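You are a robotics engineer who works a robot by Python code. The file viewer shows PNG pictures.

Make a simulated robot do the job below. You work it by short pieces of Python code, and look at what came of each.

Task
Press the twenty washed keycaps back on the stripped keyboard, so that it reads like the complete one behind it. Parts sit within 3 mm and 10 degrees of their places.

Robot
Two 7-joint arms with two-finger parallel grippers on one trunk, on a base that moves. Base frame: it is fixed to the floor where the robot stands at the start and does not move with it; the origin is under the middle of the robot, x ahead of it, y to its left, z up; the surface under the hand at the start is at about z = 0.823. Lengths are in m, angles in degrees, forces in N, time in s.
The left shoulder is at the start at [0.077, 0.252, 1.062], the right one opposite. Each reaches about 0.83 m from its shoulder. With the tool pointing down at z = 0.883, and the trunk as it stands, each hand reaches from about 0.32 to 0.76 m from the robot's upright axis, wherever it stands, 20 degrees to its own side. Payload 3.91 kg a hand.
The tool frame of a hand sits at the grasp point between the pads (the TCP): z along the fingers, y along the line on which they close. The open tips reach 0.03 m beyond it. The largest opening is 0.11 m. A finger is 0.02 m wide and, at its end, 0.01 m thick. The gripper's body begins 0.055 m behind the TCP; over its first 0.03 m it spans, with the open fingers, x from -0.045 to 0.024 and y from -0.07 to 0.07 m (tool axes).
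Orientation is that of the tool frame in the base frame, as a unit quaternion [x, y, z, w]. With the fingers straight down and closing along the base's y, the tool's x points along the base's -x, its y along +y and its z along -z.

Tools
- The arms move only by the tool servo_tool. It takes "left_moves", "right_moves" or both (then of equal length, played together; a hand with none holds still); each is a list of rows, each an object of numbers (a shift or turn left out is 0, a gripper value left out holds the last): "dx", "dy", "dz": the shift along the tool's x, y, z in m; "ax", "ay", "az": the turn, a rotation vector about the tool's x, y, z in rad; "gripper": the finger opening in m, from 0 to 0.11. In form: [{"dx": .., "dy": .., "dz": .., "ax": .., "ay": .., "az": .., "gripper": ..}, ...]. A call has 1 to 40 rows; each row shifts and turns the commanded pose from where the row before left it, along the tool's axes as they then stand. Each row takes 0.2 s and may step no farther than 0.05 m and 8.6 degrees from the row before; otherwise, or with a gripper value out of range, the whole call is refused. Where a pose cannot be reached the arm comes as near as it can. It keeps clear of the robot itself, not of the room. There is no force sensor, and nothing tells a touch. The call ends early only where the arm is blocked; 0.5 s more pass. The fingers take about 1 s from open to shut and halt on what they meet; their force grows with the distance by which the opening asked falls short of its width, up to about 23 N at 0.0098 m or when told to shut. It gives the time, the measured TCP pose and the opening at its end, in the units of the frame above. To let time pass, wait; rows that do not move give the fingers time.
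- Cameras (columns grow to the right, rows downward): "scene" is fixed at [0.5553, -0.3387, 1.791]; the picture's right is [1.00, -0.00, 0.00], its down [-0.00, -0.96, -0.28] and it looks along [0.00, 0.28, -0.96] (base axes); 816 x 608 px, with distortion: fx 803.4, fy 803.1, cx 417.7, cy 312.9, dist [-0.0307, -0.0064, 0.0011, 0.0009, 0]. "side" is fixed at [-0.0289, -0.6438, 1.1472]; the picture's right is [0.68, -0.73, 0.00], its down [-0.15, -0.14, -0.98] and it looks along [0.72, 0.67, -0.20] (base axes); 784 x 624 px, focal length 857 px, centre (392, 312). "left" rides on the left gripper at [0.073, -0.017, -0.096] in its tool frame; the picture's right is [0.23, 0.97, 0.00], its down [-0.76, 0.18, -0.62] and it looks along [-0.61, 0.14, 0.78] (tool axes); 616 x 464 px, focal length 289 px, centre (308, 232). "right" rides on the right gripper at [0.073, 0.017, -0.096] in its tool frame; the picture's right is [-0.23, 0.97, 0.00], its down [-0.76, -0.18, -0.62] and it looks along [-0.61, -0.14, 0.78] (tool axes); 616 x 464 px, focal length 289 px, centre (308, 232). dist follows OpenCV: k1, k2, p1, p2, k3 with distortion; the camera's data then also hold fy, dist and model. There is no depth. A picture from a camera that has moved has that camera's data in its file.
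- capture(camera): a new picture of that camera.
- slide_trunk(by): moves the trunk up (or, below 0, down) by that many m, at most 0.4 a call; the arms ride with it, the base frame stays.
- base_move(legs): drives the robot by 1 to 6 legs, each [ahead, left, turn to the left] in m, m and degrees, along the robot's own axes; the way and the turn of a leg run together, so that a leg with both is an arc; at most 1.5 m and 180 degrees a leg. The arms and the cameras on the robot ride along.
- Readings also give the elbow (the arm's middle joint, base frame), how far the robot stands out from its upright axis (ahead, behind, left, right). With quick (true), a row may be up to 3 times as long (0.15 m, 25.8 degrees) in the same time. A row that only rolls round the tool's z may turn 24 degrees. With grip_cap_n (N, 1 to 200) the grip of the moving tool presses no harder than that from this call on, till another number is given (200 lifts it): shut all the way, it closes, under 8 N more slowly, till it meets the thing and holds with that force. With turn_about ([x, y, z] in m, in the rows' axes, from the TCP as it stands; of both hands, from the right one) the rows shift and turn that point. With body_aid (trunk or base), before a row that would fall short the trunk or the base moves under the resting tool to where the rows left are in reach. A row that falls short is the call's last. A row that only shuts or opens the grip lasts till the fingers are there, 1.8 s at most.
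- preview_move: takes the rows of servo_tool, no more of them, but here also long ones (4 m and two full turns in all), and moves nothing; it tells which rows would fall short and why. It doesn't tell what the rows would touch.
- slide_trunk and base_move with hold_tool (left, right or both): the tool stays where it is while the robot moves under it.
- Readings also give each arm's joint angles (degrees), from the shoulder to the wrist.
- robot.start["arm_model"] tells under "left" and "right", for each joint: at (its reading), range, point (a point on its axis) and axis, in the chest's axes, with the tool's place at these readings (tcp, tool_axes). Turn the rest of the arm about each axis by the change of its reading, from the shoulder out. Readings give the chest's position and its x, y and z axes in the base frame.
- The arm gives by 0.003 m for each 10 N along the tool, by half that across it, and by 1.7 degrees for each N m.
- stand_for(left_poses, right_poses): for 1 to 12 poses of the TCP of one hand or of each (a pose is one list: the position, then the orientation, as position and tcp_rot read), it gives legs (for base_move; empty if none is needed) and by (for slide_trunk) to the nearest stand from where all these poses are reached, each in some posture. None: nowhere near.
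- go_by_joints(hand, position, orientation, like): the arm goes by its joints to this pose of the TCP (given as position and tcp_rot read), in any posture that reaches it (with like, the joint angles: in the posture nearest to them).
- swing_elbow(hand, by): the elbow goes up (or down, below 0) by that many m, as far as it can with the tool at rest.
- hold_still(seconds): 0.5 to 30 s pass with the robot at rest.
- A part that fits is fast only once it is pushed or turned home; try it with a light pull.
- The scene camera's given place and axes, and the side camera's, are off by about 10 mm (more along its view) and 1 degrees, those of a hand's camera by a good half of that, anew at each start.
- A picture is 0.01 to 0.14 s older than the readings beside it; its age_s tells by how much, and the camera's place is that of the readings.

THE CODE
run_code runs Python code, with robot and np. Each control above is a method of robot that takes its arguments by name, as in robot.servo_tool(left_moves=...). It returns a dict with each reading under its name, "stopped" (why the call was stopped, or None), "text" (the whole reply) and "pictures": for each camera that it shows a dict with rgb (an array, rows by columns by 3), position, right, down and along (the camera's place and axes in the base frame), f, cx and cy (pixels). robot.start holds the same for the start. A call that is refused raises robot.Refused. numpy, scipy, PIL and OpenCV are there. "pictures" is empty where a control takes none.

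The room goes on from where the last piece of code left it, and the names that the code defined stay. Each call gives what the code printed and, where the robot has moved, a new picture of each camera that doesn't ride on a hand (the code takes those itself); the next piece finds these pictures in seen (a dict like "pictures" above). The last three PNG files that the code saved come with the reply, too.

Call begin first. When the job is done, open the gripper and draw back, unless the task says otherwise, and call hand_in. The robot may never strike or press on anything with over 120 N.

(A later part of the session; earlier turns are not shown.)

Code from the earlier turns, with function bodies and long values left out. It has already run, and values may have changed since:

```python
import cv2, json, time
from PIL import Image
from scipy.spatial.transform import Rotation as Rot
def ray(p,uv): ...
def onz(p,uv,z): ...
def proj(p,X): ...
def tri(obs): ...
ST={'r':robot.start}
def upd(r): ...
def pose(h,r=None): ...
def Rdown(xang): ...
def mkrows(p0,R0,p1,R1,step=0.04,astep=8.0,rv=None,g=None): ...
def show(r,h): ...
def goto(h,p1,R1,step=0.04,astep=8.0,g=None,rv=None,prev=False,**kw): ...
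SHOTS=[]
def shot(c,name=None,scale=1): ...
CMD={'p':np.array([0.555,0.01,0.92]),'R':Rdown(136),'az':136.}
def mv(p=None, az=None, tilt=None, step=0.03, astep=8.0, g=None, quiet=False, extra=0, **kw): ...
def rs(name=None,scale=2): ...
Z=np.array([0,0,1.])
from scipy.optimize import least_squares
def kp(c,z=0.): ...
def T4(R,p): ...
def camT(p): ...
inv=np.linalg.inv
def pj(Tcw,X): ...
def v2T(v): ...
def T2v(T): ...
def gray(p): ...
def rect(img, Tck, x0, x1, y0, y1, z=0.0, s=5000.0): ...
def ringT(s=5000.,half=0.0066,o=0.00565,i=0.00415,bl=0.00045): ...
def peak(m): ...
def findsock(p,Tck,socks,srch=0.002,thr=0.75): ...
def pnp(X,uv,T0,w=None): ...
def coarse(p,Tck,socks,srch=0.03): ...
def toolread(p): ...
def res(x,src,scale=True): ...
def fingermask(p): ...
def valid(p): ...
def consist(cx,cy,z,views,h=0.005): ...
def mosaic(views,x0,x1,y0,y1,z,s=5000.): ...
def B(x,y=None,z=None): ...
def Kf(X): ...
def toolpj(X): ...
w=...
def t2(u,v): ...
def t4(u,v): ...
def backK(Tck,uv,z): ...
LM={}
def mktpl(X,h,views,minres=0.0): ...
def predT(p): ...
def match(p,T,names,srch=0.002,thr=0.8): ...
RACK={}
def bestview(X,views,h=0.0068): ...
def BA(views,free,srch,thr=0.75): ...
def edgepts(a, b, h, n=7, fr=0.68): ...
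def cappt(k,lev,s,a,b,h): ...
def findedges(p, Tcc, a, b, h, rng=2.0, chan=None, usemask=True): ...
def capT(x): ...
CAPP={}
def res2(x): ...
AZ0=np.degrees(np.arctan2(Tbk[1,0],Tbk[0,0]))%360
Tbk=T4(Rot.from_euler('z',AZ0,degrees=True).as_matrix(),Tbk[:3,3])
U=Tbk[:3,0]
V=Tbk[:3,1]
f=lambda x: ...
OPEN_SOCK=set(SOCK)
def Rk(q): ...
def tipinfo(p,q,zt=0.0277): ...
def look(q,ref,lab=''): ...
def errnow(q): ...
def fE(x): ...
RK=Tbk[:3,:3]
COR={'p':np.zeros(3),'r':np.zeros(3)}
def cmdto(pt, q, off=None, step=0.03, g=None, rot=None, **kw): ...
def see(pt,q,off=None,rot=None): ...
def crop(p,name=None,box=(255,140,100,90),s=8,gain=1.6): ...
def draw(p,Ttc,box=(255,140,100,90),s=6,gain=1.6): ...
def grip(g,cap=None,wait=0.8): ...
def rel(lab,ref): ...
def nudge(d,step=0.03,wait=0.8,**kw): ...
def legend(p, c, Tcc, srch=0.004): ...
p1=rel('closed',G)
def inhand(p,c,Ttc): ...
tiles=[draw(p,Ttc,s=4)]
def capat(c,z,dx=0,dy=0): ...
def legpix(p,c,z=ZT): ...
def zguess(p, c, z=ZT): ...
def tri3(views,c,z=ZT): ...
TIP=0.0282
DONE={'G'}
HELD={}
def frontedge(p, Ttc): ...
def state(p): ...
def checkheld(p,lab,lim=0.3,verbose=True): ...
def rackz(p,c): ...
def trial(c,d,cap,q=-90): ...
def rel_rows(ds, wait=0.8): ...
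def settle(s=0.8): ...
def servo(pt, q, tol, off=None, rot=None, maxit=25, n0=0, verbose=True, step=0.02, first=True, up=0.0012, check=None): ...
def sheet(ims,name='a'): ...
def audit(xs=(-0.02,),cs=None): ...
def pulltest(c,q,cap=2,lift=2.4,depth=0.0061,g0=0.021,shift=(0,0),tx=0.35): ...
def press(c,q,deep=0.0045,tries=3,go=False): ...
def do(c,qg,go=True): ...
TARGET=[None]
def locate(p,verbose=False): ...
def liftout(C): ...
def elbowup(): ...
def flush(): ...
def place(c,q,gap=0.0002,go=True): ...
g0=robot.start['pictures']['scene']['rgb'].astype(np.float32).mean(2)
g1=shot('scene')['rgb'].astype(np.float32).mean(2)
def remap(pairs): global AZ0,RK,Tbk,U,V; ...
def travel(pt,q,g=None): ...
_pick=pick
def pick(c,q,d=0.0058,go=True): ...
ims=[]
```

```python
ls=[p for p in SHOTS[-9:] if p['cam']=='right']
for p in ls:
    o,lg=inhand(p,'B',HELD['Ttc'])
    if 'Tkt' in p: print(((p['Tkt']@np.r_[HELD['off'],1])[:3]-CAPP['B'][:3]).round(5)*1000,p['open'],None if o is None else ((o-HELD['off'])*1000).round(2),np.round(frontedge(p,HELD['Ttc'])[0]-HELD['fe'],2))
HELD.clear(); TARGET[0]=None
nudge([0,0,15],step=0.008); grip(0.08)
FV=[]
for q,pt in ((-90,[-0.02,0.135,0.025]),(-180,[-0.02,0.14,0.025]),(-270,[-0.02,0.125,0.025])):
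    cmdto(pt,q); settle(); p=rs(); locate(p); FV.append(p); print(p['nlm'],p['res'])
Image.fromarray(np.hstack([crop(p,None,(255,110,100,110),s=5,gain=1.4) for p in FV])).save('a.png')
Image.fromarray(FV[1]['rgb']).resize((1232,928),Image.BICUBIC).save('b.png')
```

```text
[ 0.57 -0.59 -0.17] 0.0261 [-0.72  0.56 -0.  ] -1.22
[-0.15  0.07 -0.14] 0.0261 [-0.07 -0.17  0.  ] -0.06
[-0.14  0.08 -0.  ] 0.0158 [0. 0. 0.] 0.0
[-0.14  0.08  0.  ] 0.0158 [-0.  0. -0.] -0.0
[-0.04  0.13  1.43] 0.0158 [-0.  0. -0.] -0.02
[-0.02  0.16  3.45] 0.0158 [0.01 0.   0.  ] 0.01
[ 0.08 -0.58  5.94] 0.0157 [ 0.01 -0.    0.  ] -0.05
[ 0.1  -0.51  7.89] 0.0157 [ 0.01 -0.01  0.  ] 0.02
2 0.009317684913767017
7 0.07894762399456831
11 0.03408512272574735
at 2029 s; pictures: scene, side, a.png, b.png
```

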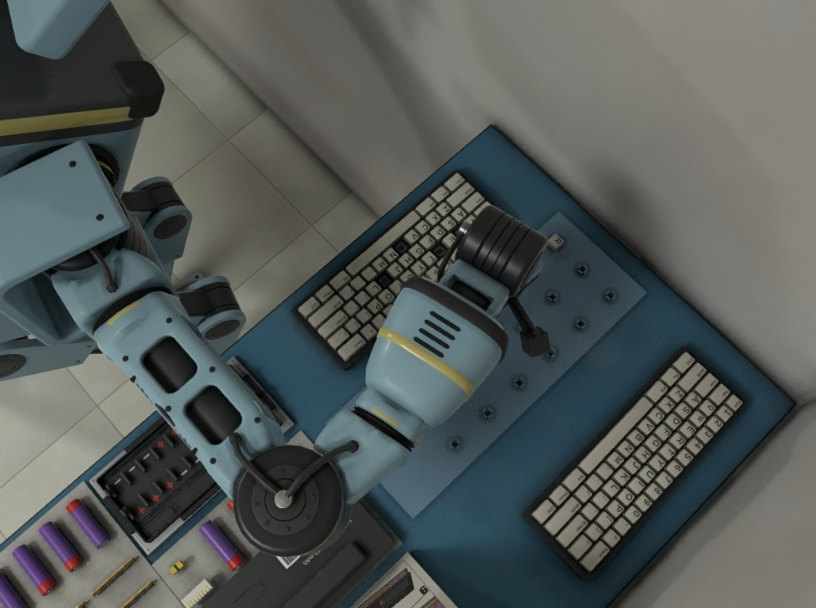

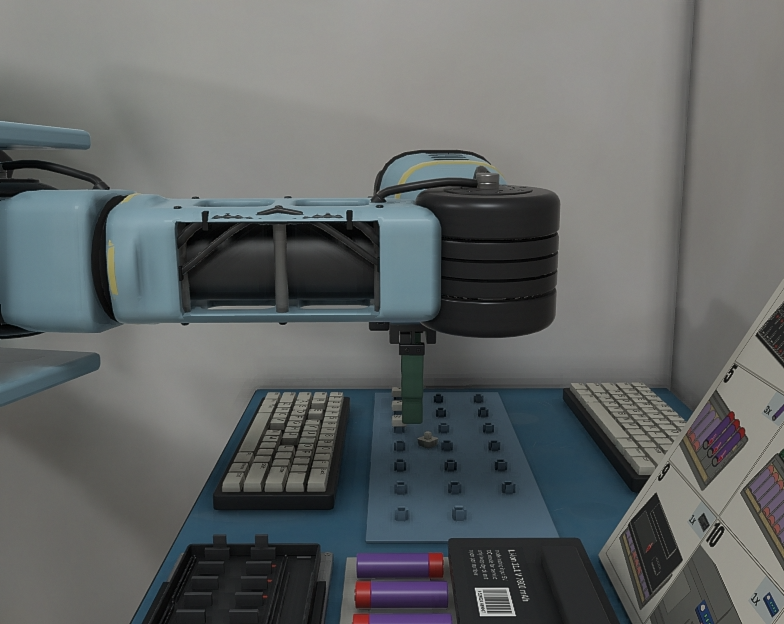

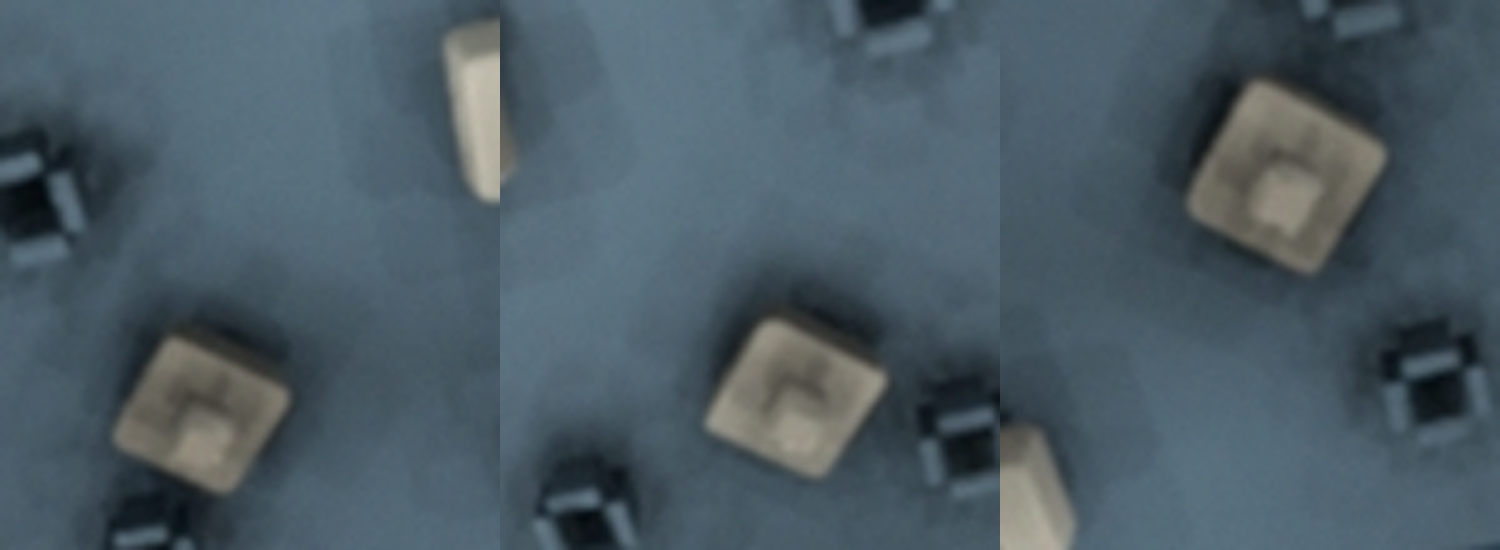

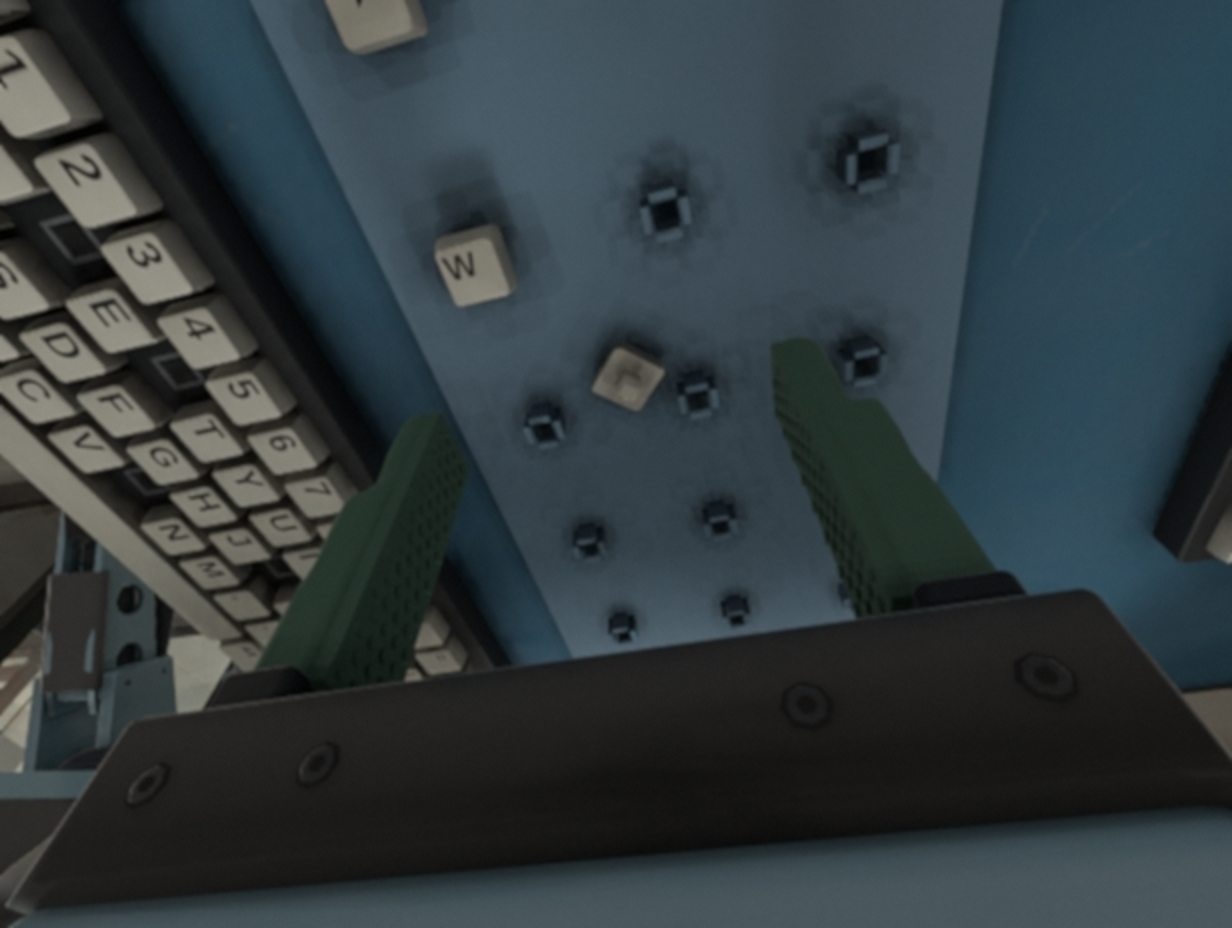

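```python
HS=[]
for q,pts in ((-270,[(0.0,0.12,0.05),(0.07,0.13,0.05),(-0.05,0.14,0.05)]),(-180,[(0.02,0.12,0.05),(0.08,0.12,0.05)]),(-90,[(0.02,0.09,0.05),(-0.05,0.1,0.05)])):
    for pt in pts:
        cmdto(pt,q,g=0.11); settle(); p=rs(); locate(p); HS.append(p); print(p['nlm'],round(p['res'],2),end=' | ')
print()
VS=[p for p in HS+FV[1:] if p['nlm']>=7]
zs=np.arange(-0.007,-0.002,0.0001)
for c in 'EGCBUL':
    X=CAPP[c]; sc_=[consist(X[0],X[1],z,VS,0.0055) for z in zs]; i=np.argmax([s[0] for s in sc_]); print(c,zs[i].round(4),sc_[i])
im=mosaic(VS,-0.09,0.15,0.09,0.235,-0.004,6000)
Image.fromarray(np.clip(im*1.6,0,255).astype(np.uint8)).save('a.png')
```

```text
15 0.04 | 10 0.06 | cmd [ 0.6629 -0.0375  0.9166] az -47.6 err mm [-3.6 -1.2 -2. ] deg [0.25 0.25 0.3 ] open 0.11 j7 101.4 elb [0.4581, -0.2659, 1.0599] stop None
14 0.04 | 9 0.08 | 11 0.05 | 15 0.03 | 15 0.03 | 
E -0.0042 (np.float32(0.96201795), 8)
G -0.0044 (np.float32(0.95130646), 6)
C -0.0043 (np.float32(0.9644226), 8)
B -0.0044 (np.float32(0.9502819), 9)
U -0.0043 (np.float32(0.9540324), 8)
L -0.0044 (np.float32(0.9334504), 4)
at 2045 s; pictures: scene, side, a.png
```

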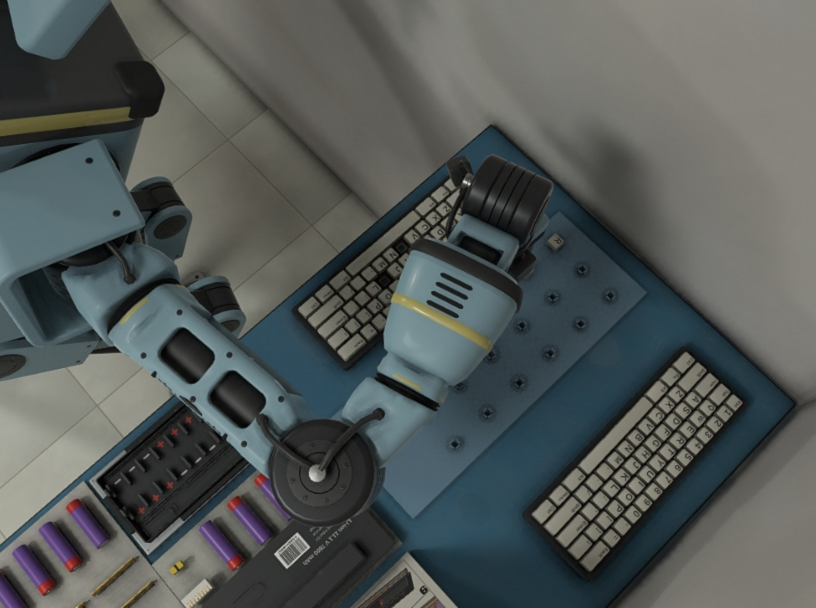

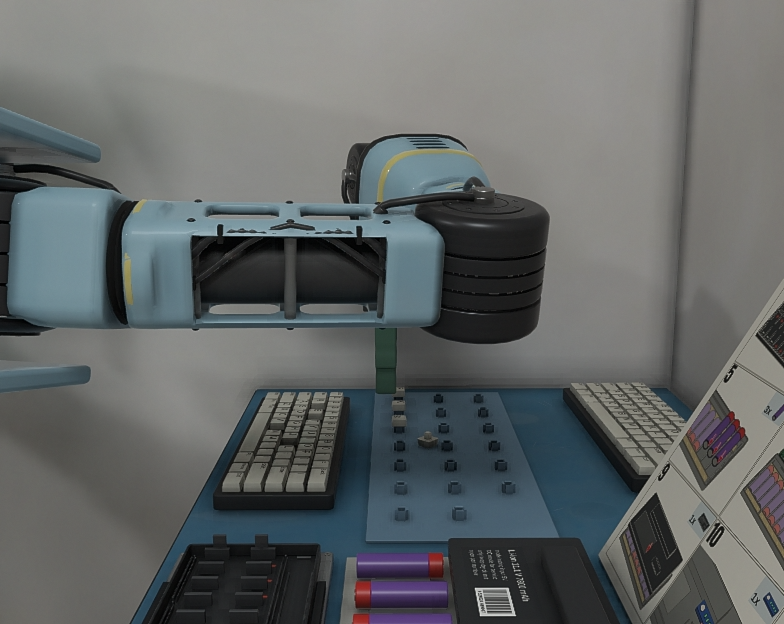

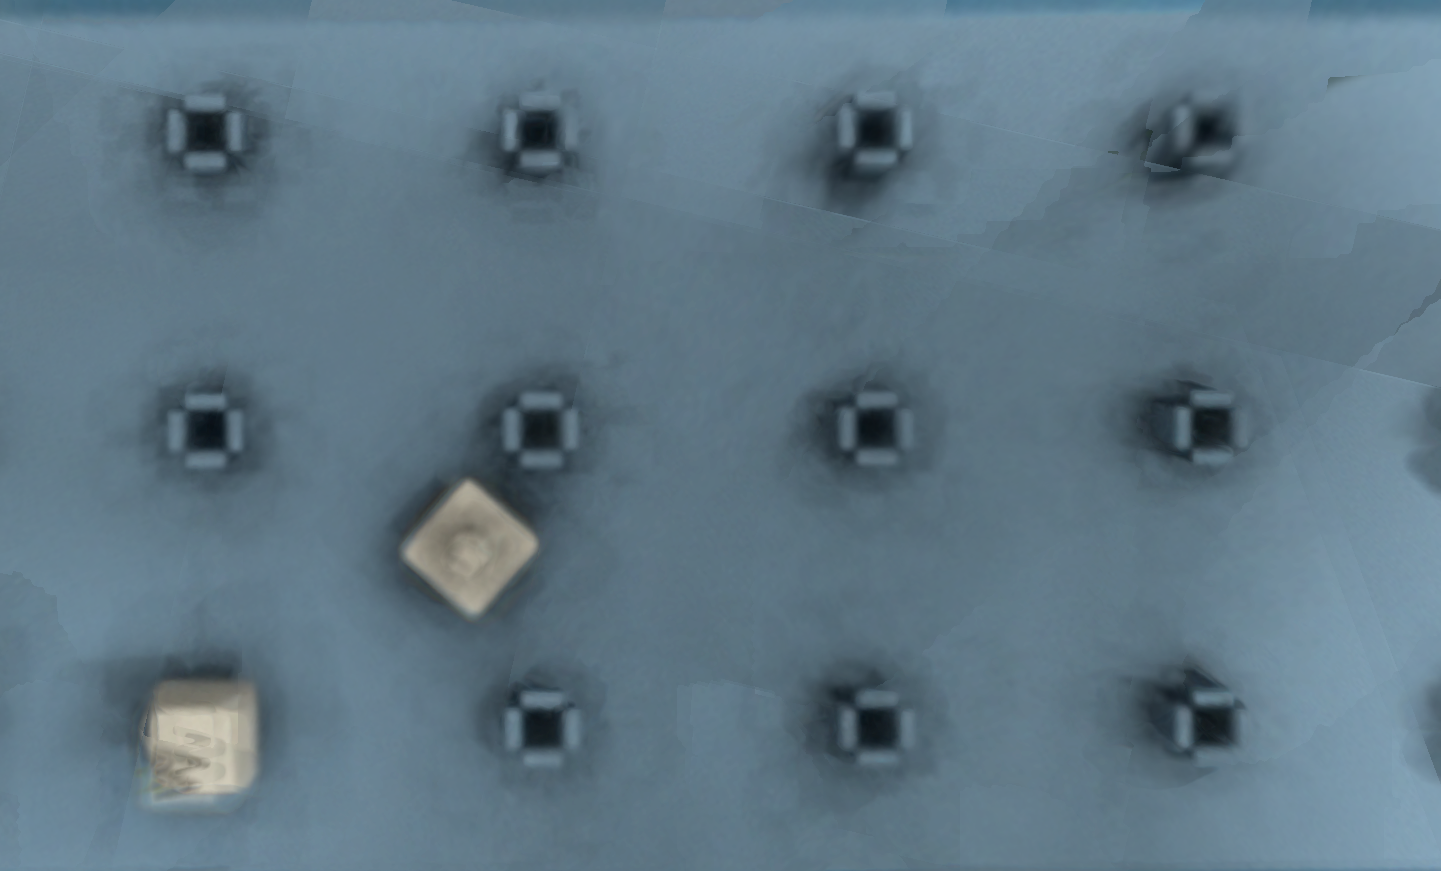

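```python
ZH=-0.0043
ts=[mktpl(np.r_[CAPP[c][:2],ZH],0.0054,VS) for c in 'EGCBUS']
t=np.mean(ts,0); t=np.mean([np.rot90(a,k) for a in (t,t.T) for k in range(4)],0).astype(np.float32)
for c in RACK: LM['h'+c]=dict(X=np.r_[CAPP[c][:2],ZH],h=0.0054,t=t,on=False)
D={}
for p in VS:
    d=match(p,p['Tck'],['h'+c for c in RACK if c not in 'WKR'],0.0015,0.75)
    for n,(uv,s) in d.items():
        dist=np.linalg.norm(inv(p['Tck'])[:3,3]-LM[n]['X'])
        if dist<0.24: D.setdefault(n,[]).append(np.r_[(backK(p['Tck'],uv,ZH)[0]-LM[n]['X'])[:2]*1000,s])
for n in D: a=np.array(D[n]); print(n,len(a),a.mean(0).round(2),a.std(0).round(2))
def pick0(c,q,d=0.00605,go=True):
    C=CAPP[c][:3].copy(); TARGET[0]=c
    if go: travel(C,q,g=0.026)
    p,e,good=servo(C+[0,0,0.004],q,[1,1,1],verbose=False)
    lg=legend(p,c,p['Tck']@capT(CAPP[c])); print(c,'on rack',lg,p['used'])
    if lg is None or np.abs(lg[:2]).max()>1.2: raise RuntimeError('cap not where mapped')
    if np.abs(lg[:2]).max()>0.25: LM['r'+c]['on']=False
    for k in range(2):
        p,e,good=servo(C+[0,0,-d],q,[0.7,0.45,0.22],step=0.005,first=(k==0))
        if good: break
    if not good: raise RuntimeError('no alignment')
    LM['r'+c]['on']=False; TARGET[0]=None
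    T0=p['Tkt'].copy(); T0b=locate(p)
    w=grip(0.0,4,1.2); p1=rs(); T1=locate(p1); mvd=(T1[:3,3]-T0b[:3,3])*1000
    Tuse=T1
    if p1['nlm']<4: Tuse=T0.copy(); Tuse[:3,3]+=mvd/1000*(np.abs(mvd)>0.35)
    Ttc=inv(Tuse)@capT(np.r_[C,0])
    o,lg=inhand(p1,c,Ttc); depth=TIP-Ttc[2,3]
    print('   closed',w,'hand moved',mvd.round(2),'lm',p1['nlm'],'depth %.2f'%(depth*1000),'off',None if o is None else (o*1000).round(2),'lg',lg)
    if o is None or not 0.00575<depth<0.0064 or not 0.0153<w<0.0168:
        crop(p1,'a'); grip(0.026); raise RuntimeError('poor grip, let go')
    Ttc[:3,3]=o; o=inhand(p1,c,Ttc)[0]
    HELD.clear(); HELD.update(c=c,Ttc=Ttc,off=o,fe=frontedge(p1,Ttc)[0],q=q,depth=depth,tiles=[draw(p1,Ttc,s=3)])
    liftout(C)
_pick=pick0
def pick(c,q,d=0.00605,go=True):
    for k in range(4):
        try: return _pick(c,q,d,go and k==0)
        except RuntimeError as ex:
            if 'poor grip' not in str(ex) or k==3: raise
            print('   regrip'); rel_rows([Z*0.005,Z*0.005])
def liftout(C):
    o=HELD['off']
    for k in range(9):
        p=rs(); T=locate(p); checkheld(p,'lift',verbose=False); X=(T@np.r_[o,1])[:3]-C
        if X[2]>0.0115: break
        d=np.r_[-X[:2]*0.5*(p['nlm']>=2),0.002]; COR['p'][:2]-=d[:2]; rel_rows([RK@d],0.6)
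    nudge([0,0,20],step=0.003); p=rs(); checkheld(p,'lifted'); HELD['tiles'].append(draw(p,HELD['Ttc'],s=3))
```

```text
hB 9 [ 0.06 -0.01  0.94] [0.11 0.08 0.02]
hE 8 [-0.05  0.07  0.94] [0.11 0.1  0.01]
hM 4 [-0.1   0.13  0.92] [0.04 0.09 0.03]
hY 4 [0.09 0.05 0.95] [0.02 0.04 0.01]
hG 6 [0.02 0.08 0.95] [0.17 0.08 0.02]
hU 8 [0.03 0.05 0.95] [0.14 0.09 0.02]
hC 8 [-0.1   0.06  0.95] [0.11 0.07 0.02]
hP 5 [-0.14  0.03  0.91] [0.03 0.07 0.04]
hF 3 [ 0.21 -0.05  0.95] [0.05 0.03 0.01]
hT 1 [-0.36  0.12  0.91] [0. 0. 0.]
hD 1 [-0.37  0.15  0.95] [0. 0. 0.]
hS 3 [ 0.03 -0.01  0.96] [0.18 0.22 0.02]
hL 2 [-0.1  -0.06  0.95] [0.29 0.13 0.  ]
hA 2 [0.02 0.25 0.94] [0.01 0.07 0.01]
hN 1 [ 0.25 -0.02  0.93] [0. 0. 0.]
hH 1 [-0.12  0.21  0.96] [0. 0. 0.]
at 2045 s; pictures: none, as the robot has not moved
```

```python
for c in RACK: LM['h'+c]['on']=c not in 'WKR'
ims=[]
for c,q in (('W',-180),('K',-90),('R',-90)):
    elbowup(); ims.append(do(c,q)); sheet(ims); LM['h'+c]['on']=True
```

```text
W on rack [ 0.054  -0.0558  0.9677] ['k1', 'k2', 'k3', 'k4', 'k5', 'k6', 'kQ', 'kZ', 'kX', 'kEsc', 'rK', 'hY', 'hG', 'hU', 'hS', 'hL', '*W']
   servo 3 tries, last [0.12, 0.44, 0.21] rot [ 0.07 -0.13  0.03] lm 16 res 0.19 
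   closed 0.0161 hand moved [ 0.05 -0.04  0.09] lm 16 depth 6.16 off [-0.17  0.03 22.04] lg [0.0898 0.3983 0.9642]
   lifted slip [-0.  0.] edge -0.28 px ncc 0.95 open 0.0161
   over the keyboard slip [-0.04 -0.02] edge 0.07 px ncc 0.95 open 0.0161
   release after 2 descents: stem foot [ 0.24 -0.26 -0.09] rot [0.09 0.09 0.07] lm 11 flush [0.02]
   dropped to [8.393  0.2476] hand moved [-0.01  0.   -0.  ]
   pressed, tip at [-0.06 -0.35  0.32] -> cap [ 8.47 -0.06] home
W done 141 s elbow [0.5011, -0.2108, 1.0321]
K on rack [0.0069 0.0398 0.9467] ['k2', 'k3', 'k4', 'k5', 'rR', 'hW', 'hB', 'hA', 'hU', '*K']
   servo 4 tries, last [-0.7, 0.38, 0.02] rot [-0.03  0.19 -0.05] lm 12 res 0.13 
   closed 0.016 hand moved [-0.18 -0.23  0.07] lm 10 depth 5.99 off [ 0.42  0.01 22.21] lg [-0.4719  0.149   0.9404]
   lifted slip [0.01 0.01] edge -0.27 px ncc 0.95 open 0.016
   over the keyboard slip [0.01 0.01] edge 0.18 px ncc 0.95 open 0.016
   release after 1 descents: stem foot [ 0.26  0.27 -0.31] rot [ 0.24 -0.   -0.05] lm 14 flush [0.04]
   dropped to [ 8.308  -0.0055] hand moved [0.09 0.08 0.05]
   pressed, tip at [-1.17  0.66  0.36] -> cap [ 8.33 -0.05] NOT SURE
   pressed, tip at [ 0.03 -0.27  0.31] -> cap [ 8.31 -0.05] home
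K done 139 s elbow [0.4313, -0.2941, 1.0562]
R on rack [ 0.038  -0.0183  0.9453] ['k1', 'k2', 'kEsc', 'hK', 'hW', 'hA', 'hG', '*R']
   servo 25 tries, last [-0.37, -0.39, 0.25] rot [0.14 0.09 0.21] lm 8 res 0.12 NOT IN TOL [[0.37, 0.22, 0.45], [-1.14, 0.24, 0.39], [0.3, 0.2, -0.61], [0.35, 0.22, 0.42], [-0.43, -0.44, 0.28], [-0.37, -0.39, 0.25]]
   servo 9 tries, last [-0.07, -0.14, -0.17] rot [0.1  0.05 0.19] lm 7 res 0.05 
   closed 0.016 hand moved [-0.   -0.    0.04] lm 6 depth 5.69 off [-0.13 -0.06 22.51] lg [0.17   0.2111 0.9447]
   regrip
R on rack [0.1027 0.1636 0.9208] ['k1', 'k2', 'kEsc', 'hK', 'hW', 'hG', 'hC']
   servo 5 tries, last [0.57, -0.15, 0.18] rot [ 0.12 -0.01  0.18] lm 7 res 0.05 
   closed 0.016 hand moved [0.04 0.05 0.39] lm 6 depth 5.84 off [-0.83 -0.22 22.36] lg [0.3565 0.3143 0.9405]
   lifted slip [0.01 0.02] edge -0.26 px ncc 0.95 open 0.016
cmd [0.5785 0.0485 0.9048] az 132.5 err mm [-3.4  2.  -0.8] deg [-0.08 -0.21  0.43] open 0.016 j7 -55.4 elb [0.4804, -0.2353, 1.0345] stop None
   over the keyboard slip [0.01 0.01] edge 0.10 px ncc 0.95 open 0.016
   release after 3 descents: stem foot [-0.21 -0.04 -0.41] rot [ 0.07  0.04 -0.27] lm 23 flush [0.08]
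   dropped to [ 8.5138 -0.2129] hand moved [0.67 0.75 0.04]
   pressed, tip at [-0.02 -0.09  0.28] -> cap [ 8.29 -0.1 ] home
R done 274 s elbow [0.4808, -0.2395, 1.0273]
at 2331 s; pictures: scene, side, a.png
```

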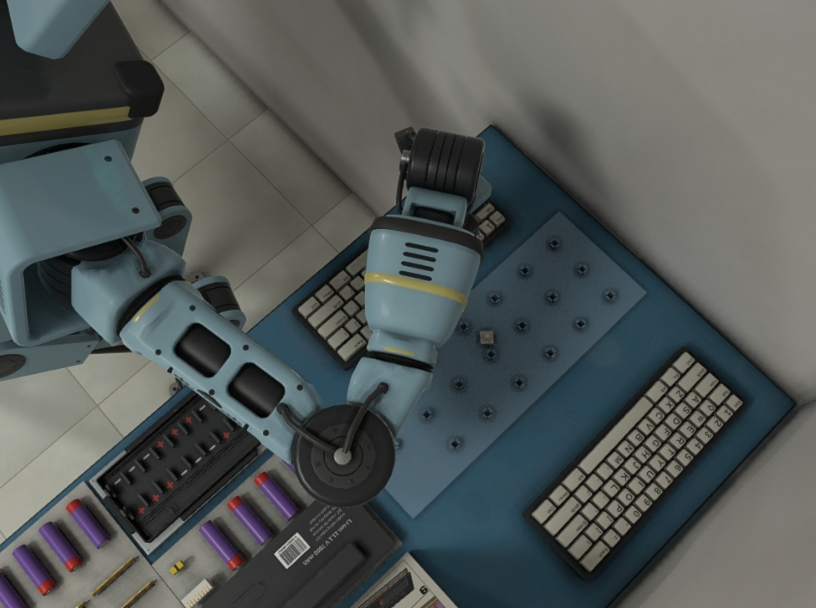

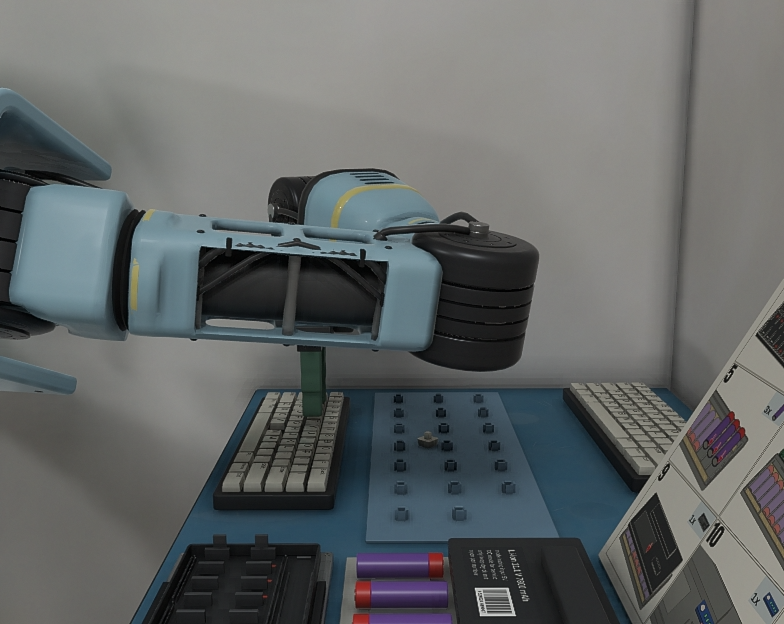

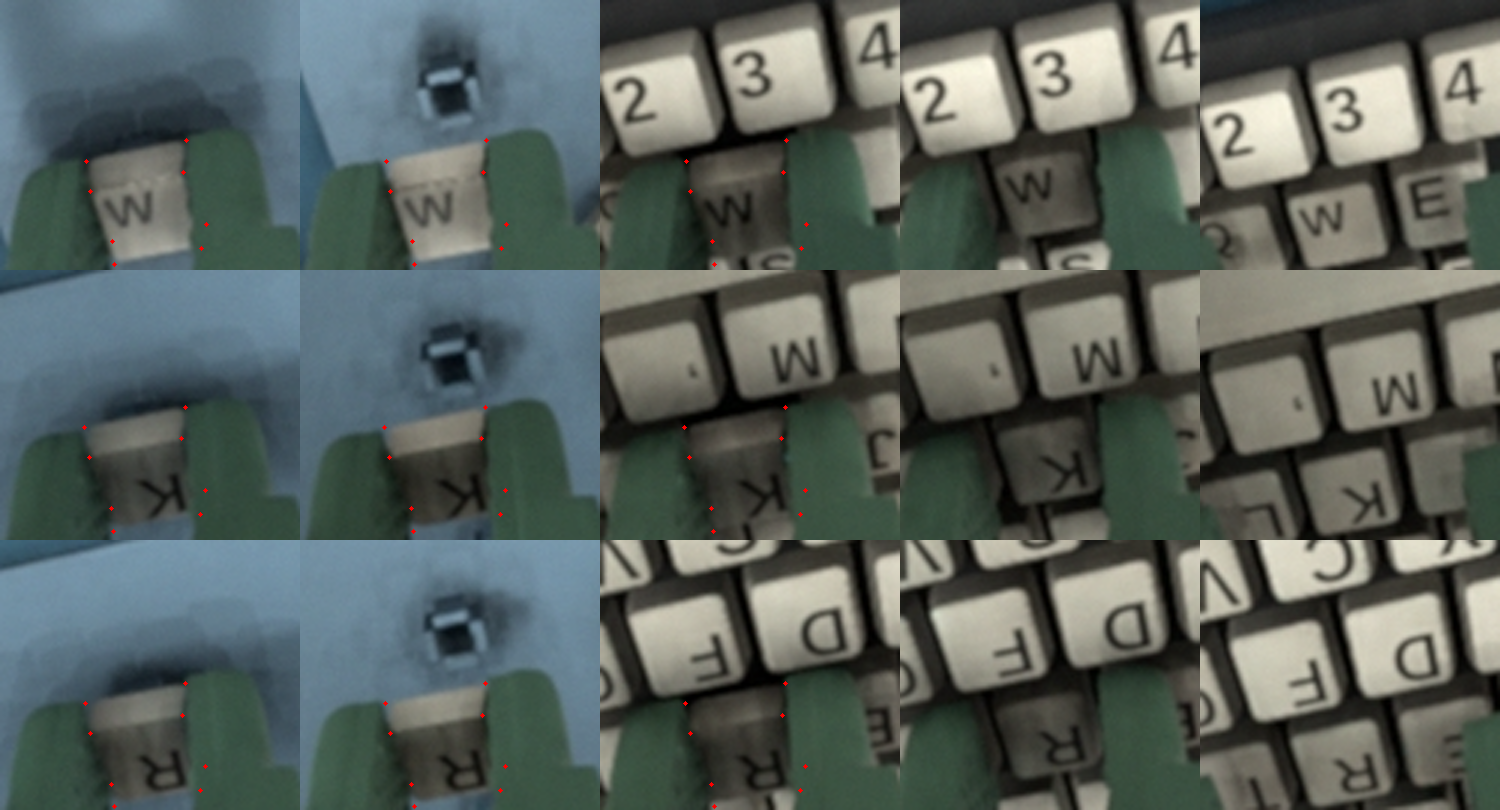

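```python
def kbmarks(on):
    for n in LM:
        if n[0]=='k': LM[n]['on']=on
    OPEN_SOCK.clear()
    if on and 'B' not in DONE: OPEN_SOCK.add('B')
elbowup()
travel(np.array([0.0,0.13,0.05]),-90,g=0.06)
kbmarks(False)
for phi in (45,-52):
    R1=Rot.from_rotvec(U*np.radians(phi)).as_matrix()@Rdown(AZ0-90)
    print(phi,robot.preview_move(right_moves=mkrows(CMD['p'],CMD['R'],B(0.028,0.185,-0.003)-R1@[0,0,TIP],R1))['text'])
FB=np.array([-0.01183,0.1437,-0.004]); qB=-132.6
VB=[]
for q in (-90,-222.6,qB):
    cmdto(FB+[0,0,0.02],q); settle(); p,e,er=see(FB+[0,0,0.02],q); VB.append(p); print(p['nlm'],round(p['res'],2),(e*1000).round(1))
def fitflat(views,x0,half=0.00845):
    # pose of the upside-down cap from the outline of its base
    x=np.array(x0,float)
    for rng_ in (3,1.5,1.5):
        ob=[]
        for p in views:
            e=findedges(p,p['Tck']@capT(x),half,0.0060,0.008,rng_); m=e['lev']==0; ob.append((p,{k:v[m] for k,v in e.items()}))
        f=lambda y:np.concatenate([((pj(p['Tck']@capT(y),cappt(e['k'],e['lev'],e['s'],np.full(len(e['k']),y[4]),0,0))-e['uv'])*e['n']).sum(1) for p,e in ob])
        r=least_squares(f,np.r_[x[:4],half],loss='cauchy',f_scale=0.25,x_scale=[1e-3,1e-3,1e-3,.1,1e-3]); x=r.x
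    print('flat fit',(x[:3]*1000).round(2),'yaw %.1f'%np.degrees(x[3]),'half %.2f'%(x[4]*1000),len(r.fun),np.median(abs(r.fun)).round(2)); return x
xb=fitflat(VB,np.r_[FB,np.radians(47.4)])
Image.fromarray(np.hstack([crop(p,None,(255,110,100,110),s=5,gain=1.4) for p in VB])).save('a.png')
```

```text
elbow raised to [0.4788, -0.2429, 1.0765]
45 every row is in reach
-52 every row is in reach
12 0.17 [-0.6 -0.4 -0.3]
10 0.19 [ 1.7 -0.7  0.6]
9 0.15 [ 0.3 -1.7  0.2]
flat fit [-11.58 143.69  -4.92] yaw 48.0 half 8.52 63 0.08
at 2346 s; pictures: scene, side, a.png
```

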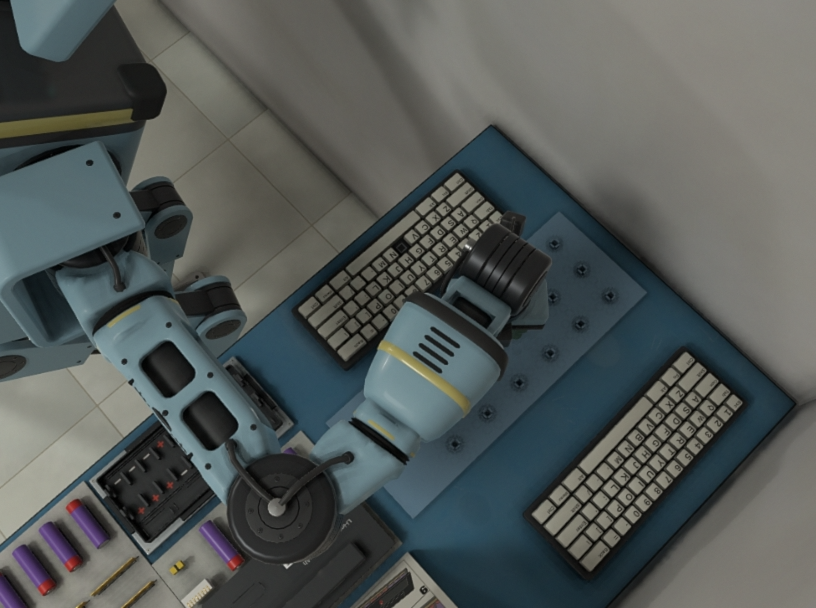

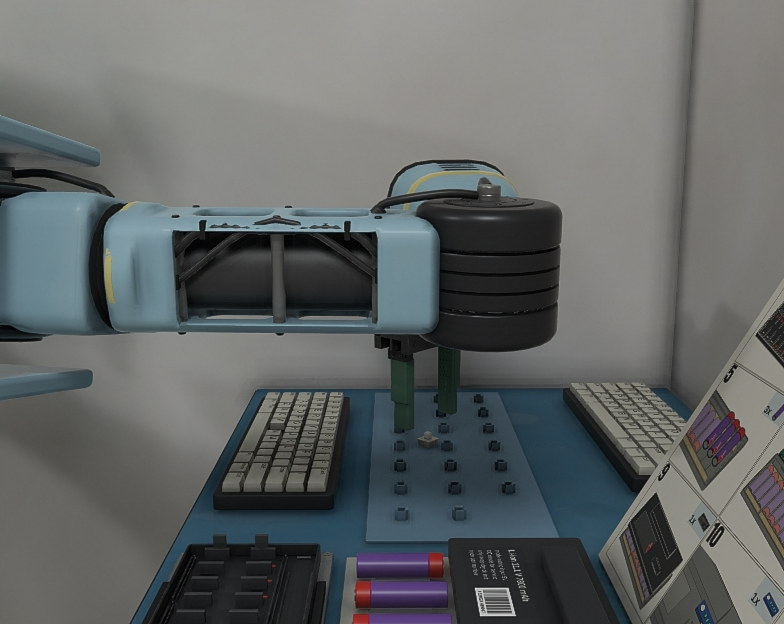

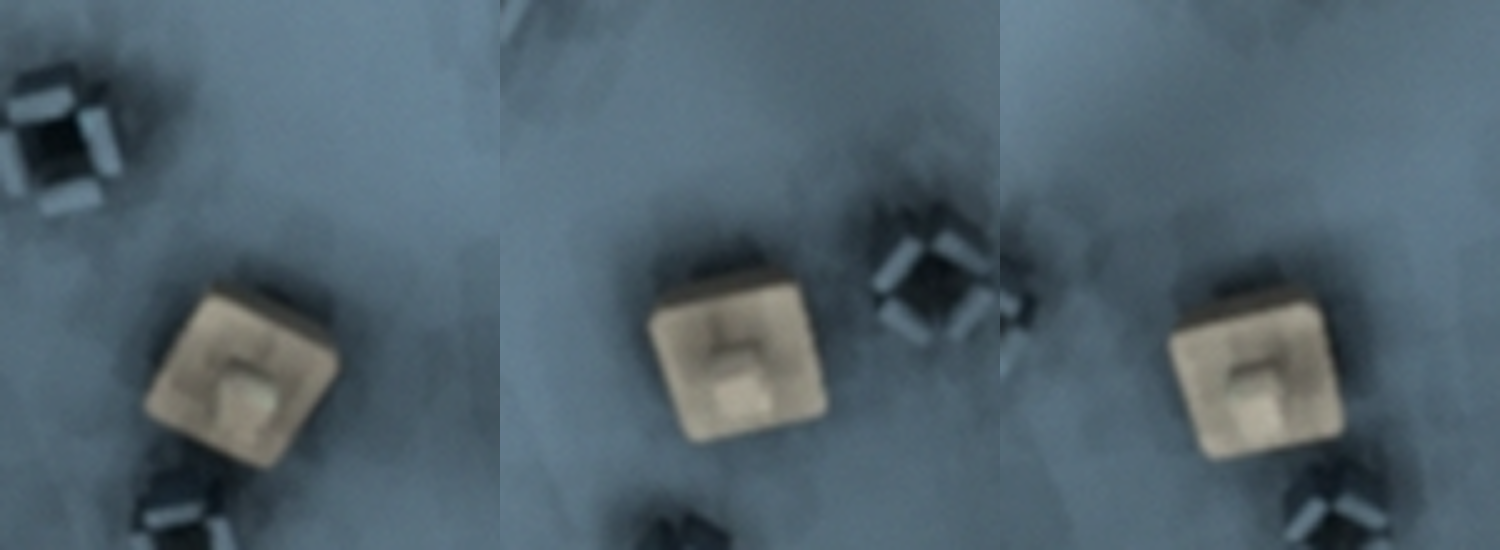

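```python
FB=xb[:3].copy(); qB=np.degrees(xb[3])-180
grip(0.0235)
servo(FB+[0,0,0.01],qB,[0.8,0.8,1.0])
servo(FB+[0,0,0.001],qB,[0.7,0.6,1.0],step=0.005)
p,e,good=servo(FB+[0,0,-0.006],qB,[0.8,0.6,0.5],step=0.004)
w=grip(0.0,4,1.2); p1=rs(); T1=locate(p1); offB=(inv(T1)@np.r_[FB,1])[:3]; print(w,offB*1000)
tiles=[crop(p1,s=4)]
rel_rows([Z*0.002]*2); p=rs(); tiles.append(crop(p,s=4)); print(p['open'])
rel_rows([Z*0.0025]*4); p=rs(); tiles.append(crop(p,s=4)); print(p['open'])
Image.fromarray(np.hstack(tiles)).save('a.png')
```

```text
Traceback (most recent call last):
  File "code68", line 4, in <module>
    servo(FB+[0,0,0.01],qB,[0.8,0.8,1.0])
    ~~~~~^^^^^^^^^^^^^^^^^^^^^^^^^^^^^^^^
  File "code46", line 9, in servo
    if p['nlm']<3 or p['res']>0.3: raise RuntimeError('poor fix %d %.2f'%(p['nlm'],p['res']))
                                   ^^^^^^^^^^^^^^^^^^^^^^^^^^^^^^^^^^^^^^^^^^^^^^^^^^^^^^^^^^
RuntimeError: poor fix 7 0.35
at 2351 s; pictures: scene, side
```

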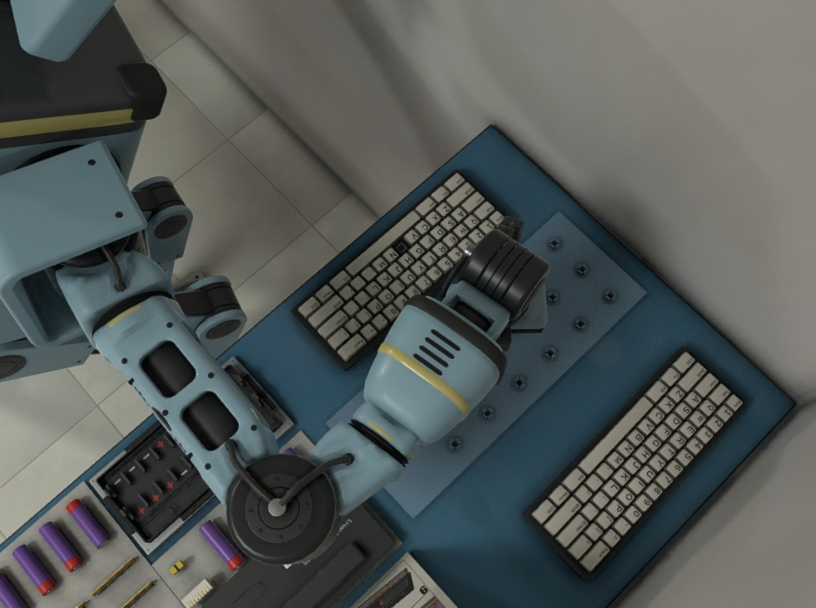

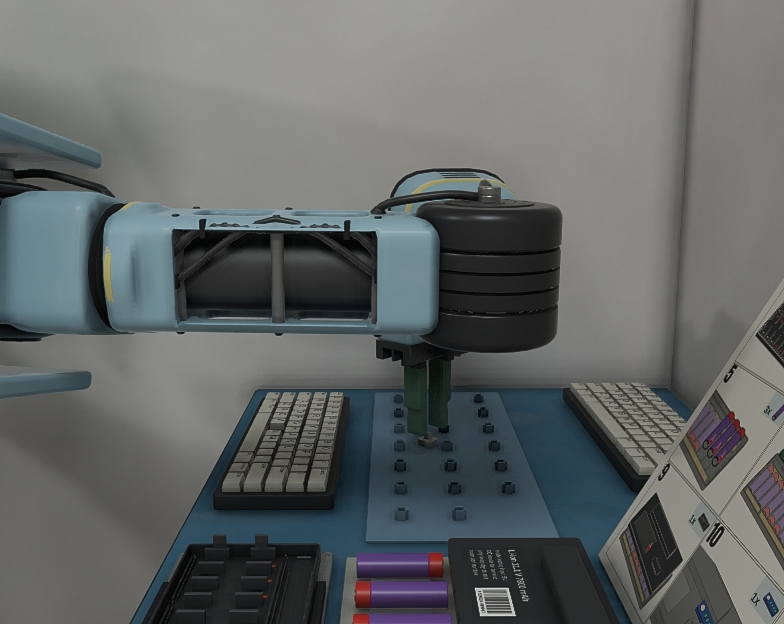

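```python
RESMAX=[0.6]
def servo(pt,q,tol,off=None,rot=None,maxit=25,n0=0,verbose=True,step=0.02,first=True,up=0.0012,check=None,minlm=3):
    # tol: mm along the upright tool's x, y, z
    pt=np.array(pt,float); hist=[]; tol=np.array(tol,float); last=None
    if first: cmdto(pt,q,off,step=step,rot=rot); settle()
    for it in range(maxit):
        p,e,er=see(pt,q,off,rot); et=Rk(q).T@e*1000; hist.append(et.round(2).tolist())
        if p['nlm']<minlm or p['res']>RESMAX[0]: raise RuntimeError('poor fix %d %.2f'%(p['nlm'],p['res']))
        if check: check(p)
        good=bool(np.all(np.abs(et)<=tol) and (np.abs(er).max()<0.55 or rot is not None))
        if good or it==maxit-1: break
        if np.abs(er).max()>=0.42 and rot is None:
            COR['r']=COR['r']+er*(np.abs(er)>0.3); COR['p']=COR['p']+e*0.7; cmdto(pt,q,off,step=step); settle(); continue
        eb=RK@e; d=-eb*np.where(np.abs(eb)>0.001,0.8,0.5); COR['p']=COR['p']-RK.T@d
        if last is not None and np.abs(e-last).max()<0.00015: rel_rows([Z*up+d,-Z*up])
        else: rel_rows([d])
        last=e
    if verbose: print('   servo',len(hist),'tries, last',hist[-1],'rot',er.round(2),'lm',p['nlm'],'res %.2f'%p['res'],'' if good else 'NOT IN TOL '+str(hist[-6:]))
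    return p,e,good
servo(FB+[0,0,0.01],qB,[0.8,0.8,1.0])
servo(FB+[0,0,0.001],qB,[0.7,0.6,1.0],step=0.005)
p,e,good=servo(FB+[0,0,-0.006],qB,[0.8,0.6,0.5],step=0.004)
w=grip(0.0,4,1.2); p1=rs(); T1=locate(p1); offB=(inv(T1)@np.r_[FB,1])[:3]; print(w,offB*1000)
tiles=[crop(p1,s=4)]
rel_rows([Z*0.002]*2); p=rs(); tiles.append(crop(p,s=4)); print(p['open'])
rel_rows([Z*0.0025]*4); p=rs(); tiles.append(crop(p,s=4)); print(p['open'])
Image.fromarray(np.hstack(tiles)).save('a.png')
```

```text
servo 3 tries, last [0.24, -0.14, 0.49] rot [ 0.11 -0.25  0.02] lm 8 res 0.17 
   servo 1 tries, last [-0.47, 0.38, -0.89] rot [ 0.11 -0.22  0.01] lm 8 res 0.14 
   servo 7 tries, last [0.26, -0.1, 0.23] rot [ 0.13 -0.21  0.01] lm 7 res 0.11 
0.0164 [-0.2918  0.1082 22.0687]
0.0164
0.0164
at 2372 s; pictures: scene, side, a.png
```

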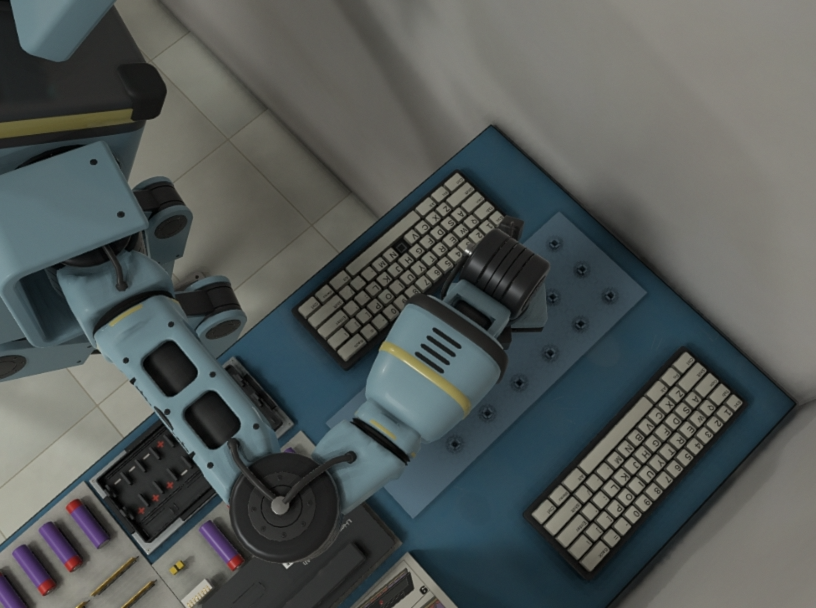

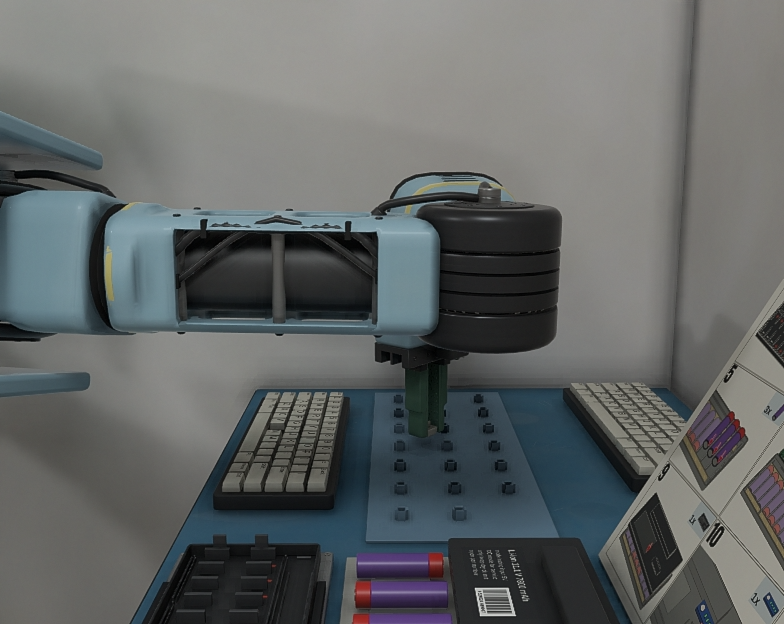

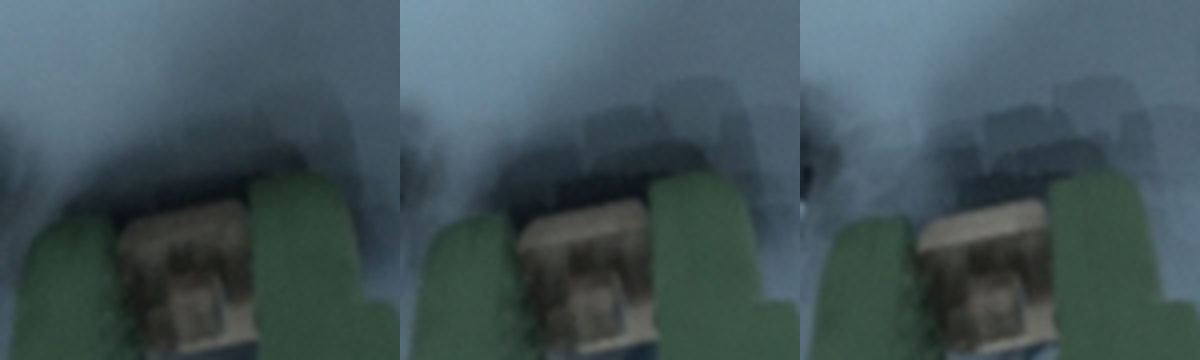

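```python
SP=np.array([0.028,0.189,FB[2]])
rel_rows([Z*0.003]*2,0)
cmdto(SP+[0,0,0.02],-90,off=offB,step=0.008); settle()
servo(SP+[0,0,0.004],-90,[1,1,0.8],off=offB,step=0.004)
p,e,good=servo(SP+[0,0,0.0004],-90,[1.2,1.2,0.45],off=offB,step=0.002)
grip(0.03); rel_rows([Z*0.005]*4); grip(0.05)
VB=[]
for q in (-180,-90):
    cmdto(SP+[0,0,0.02],q); settle(); p,e,er=see(SP+[0,0,0.02],q); VB.append(p)
xb=fitflat(VB,np.r_[SP,0])
grip(0.028)
cmdto(SP+[0,0,0.055],-90); cmdto(SP+[0,0,0.045],-90,rot=np.array([40.,0,0])); settle()
def tiltsee(pt,rot,off=None):
    p,e,er=see(pt,-90,off,np.array([rot,0,0.])); off=np.array([0,0,TIP]) if off is None else off
    Tr=inv(Tbk)@toolread(p); print('seen',(e*1000).round(2),er.round(2),'lm',p['nlm'],round(p['res'],2),'read',((Tr[:3,:3]@off+Tr[:3,3]-pt)*1000).round(2),'J',ST['r']['right_joint angles'],'elb',ST['r']['right_elbow'])
    return p,e,er
p,e,er=tiltsee(SP+[0,0,0.045],40)
Image.fromarray(p['rgb']).resize((1232,928),Image.BICUBIC).save('a.png')
```

```text
servo 3 tries, last [-0.33, -0.35, 0.0] rot [0.08 0.11 0.12] lm 9 res 0.12 
   servo 1 tries, last [-0.09, 0.03, -0.16] rot [0.07 0.07 0.09] lm 8 res 0.14 
flat fit [ 28.04 189.18  -5.13] yaw 0.2 half 8.53 42 0.08
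cmd [ 0.6387 -0.1261  0.9139] az 132.6 err mm [-3.5 -0.8  5.1] deg [-0.1  -0.15  0.36] open 0.0292 j7 -88.8 elb [0.3963, -0.3181, 1.073] stop None
seen [-0.33  1.65  0.33] [-0.05  0.27 -0.04] lm 6 0.19 read [-0.52  0.16 -0.37] J [91.5, 89.7, -61.5, 130.2, -127.9, 106.0, -66.3] elb [0.4168, -0.3028, 1.0558]
at 2399 s; pictures: scene, side, a.png
```

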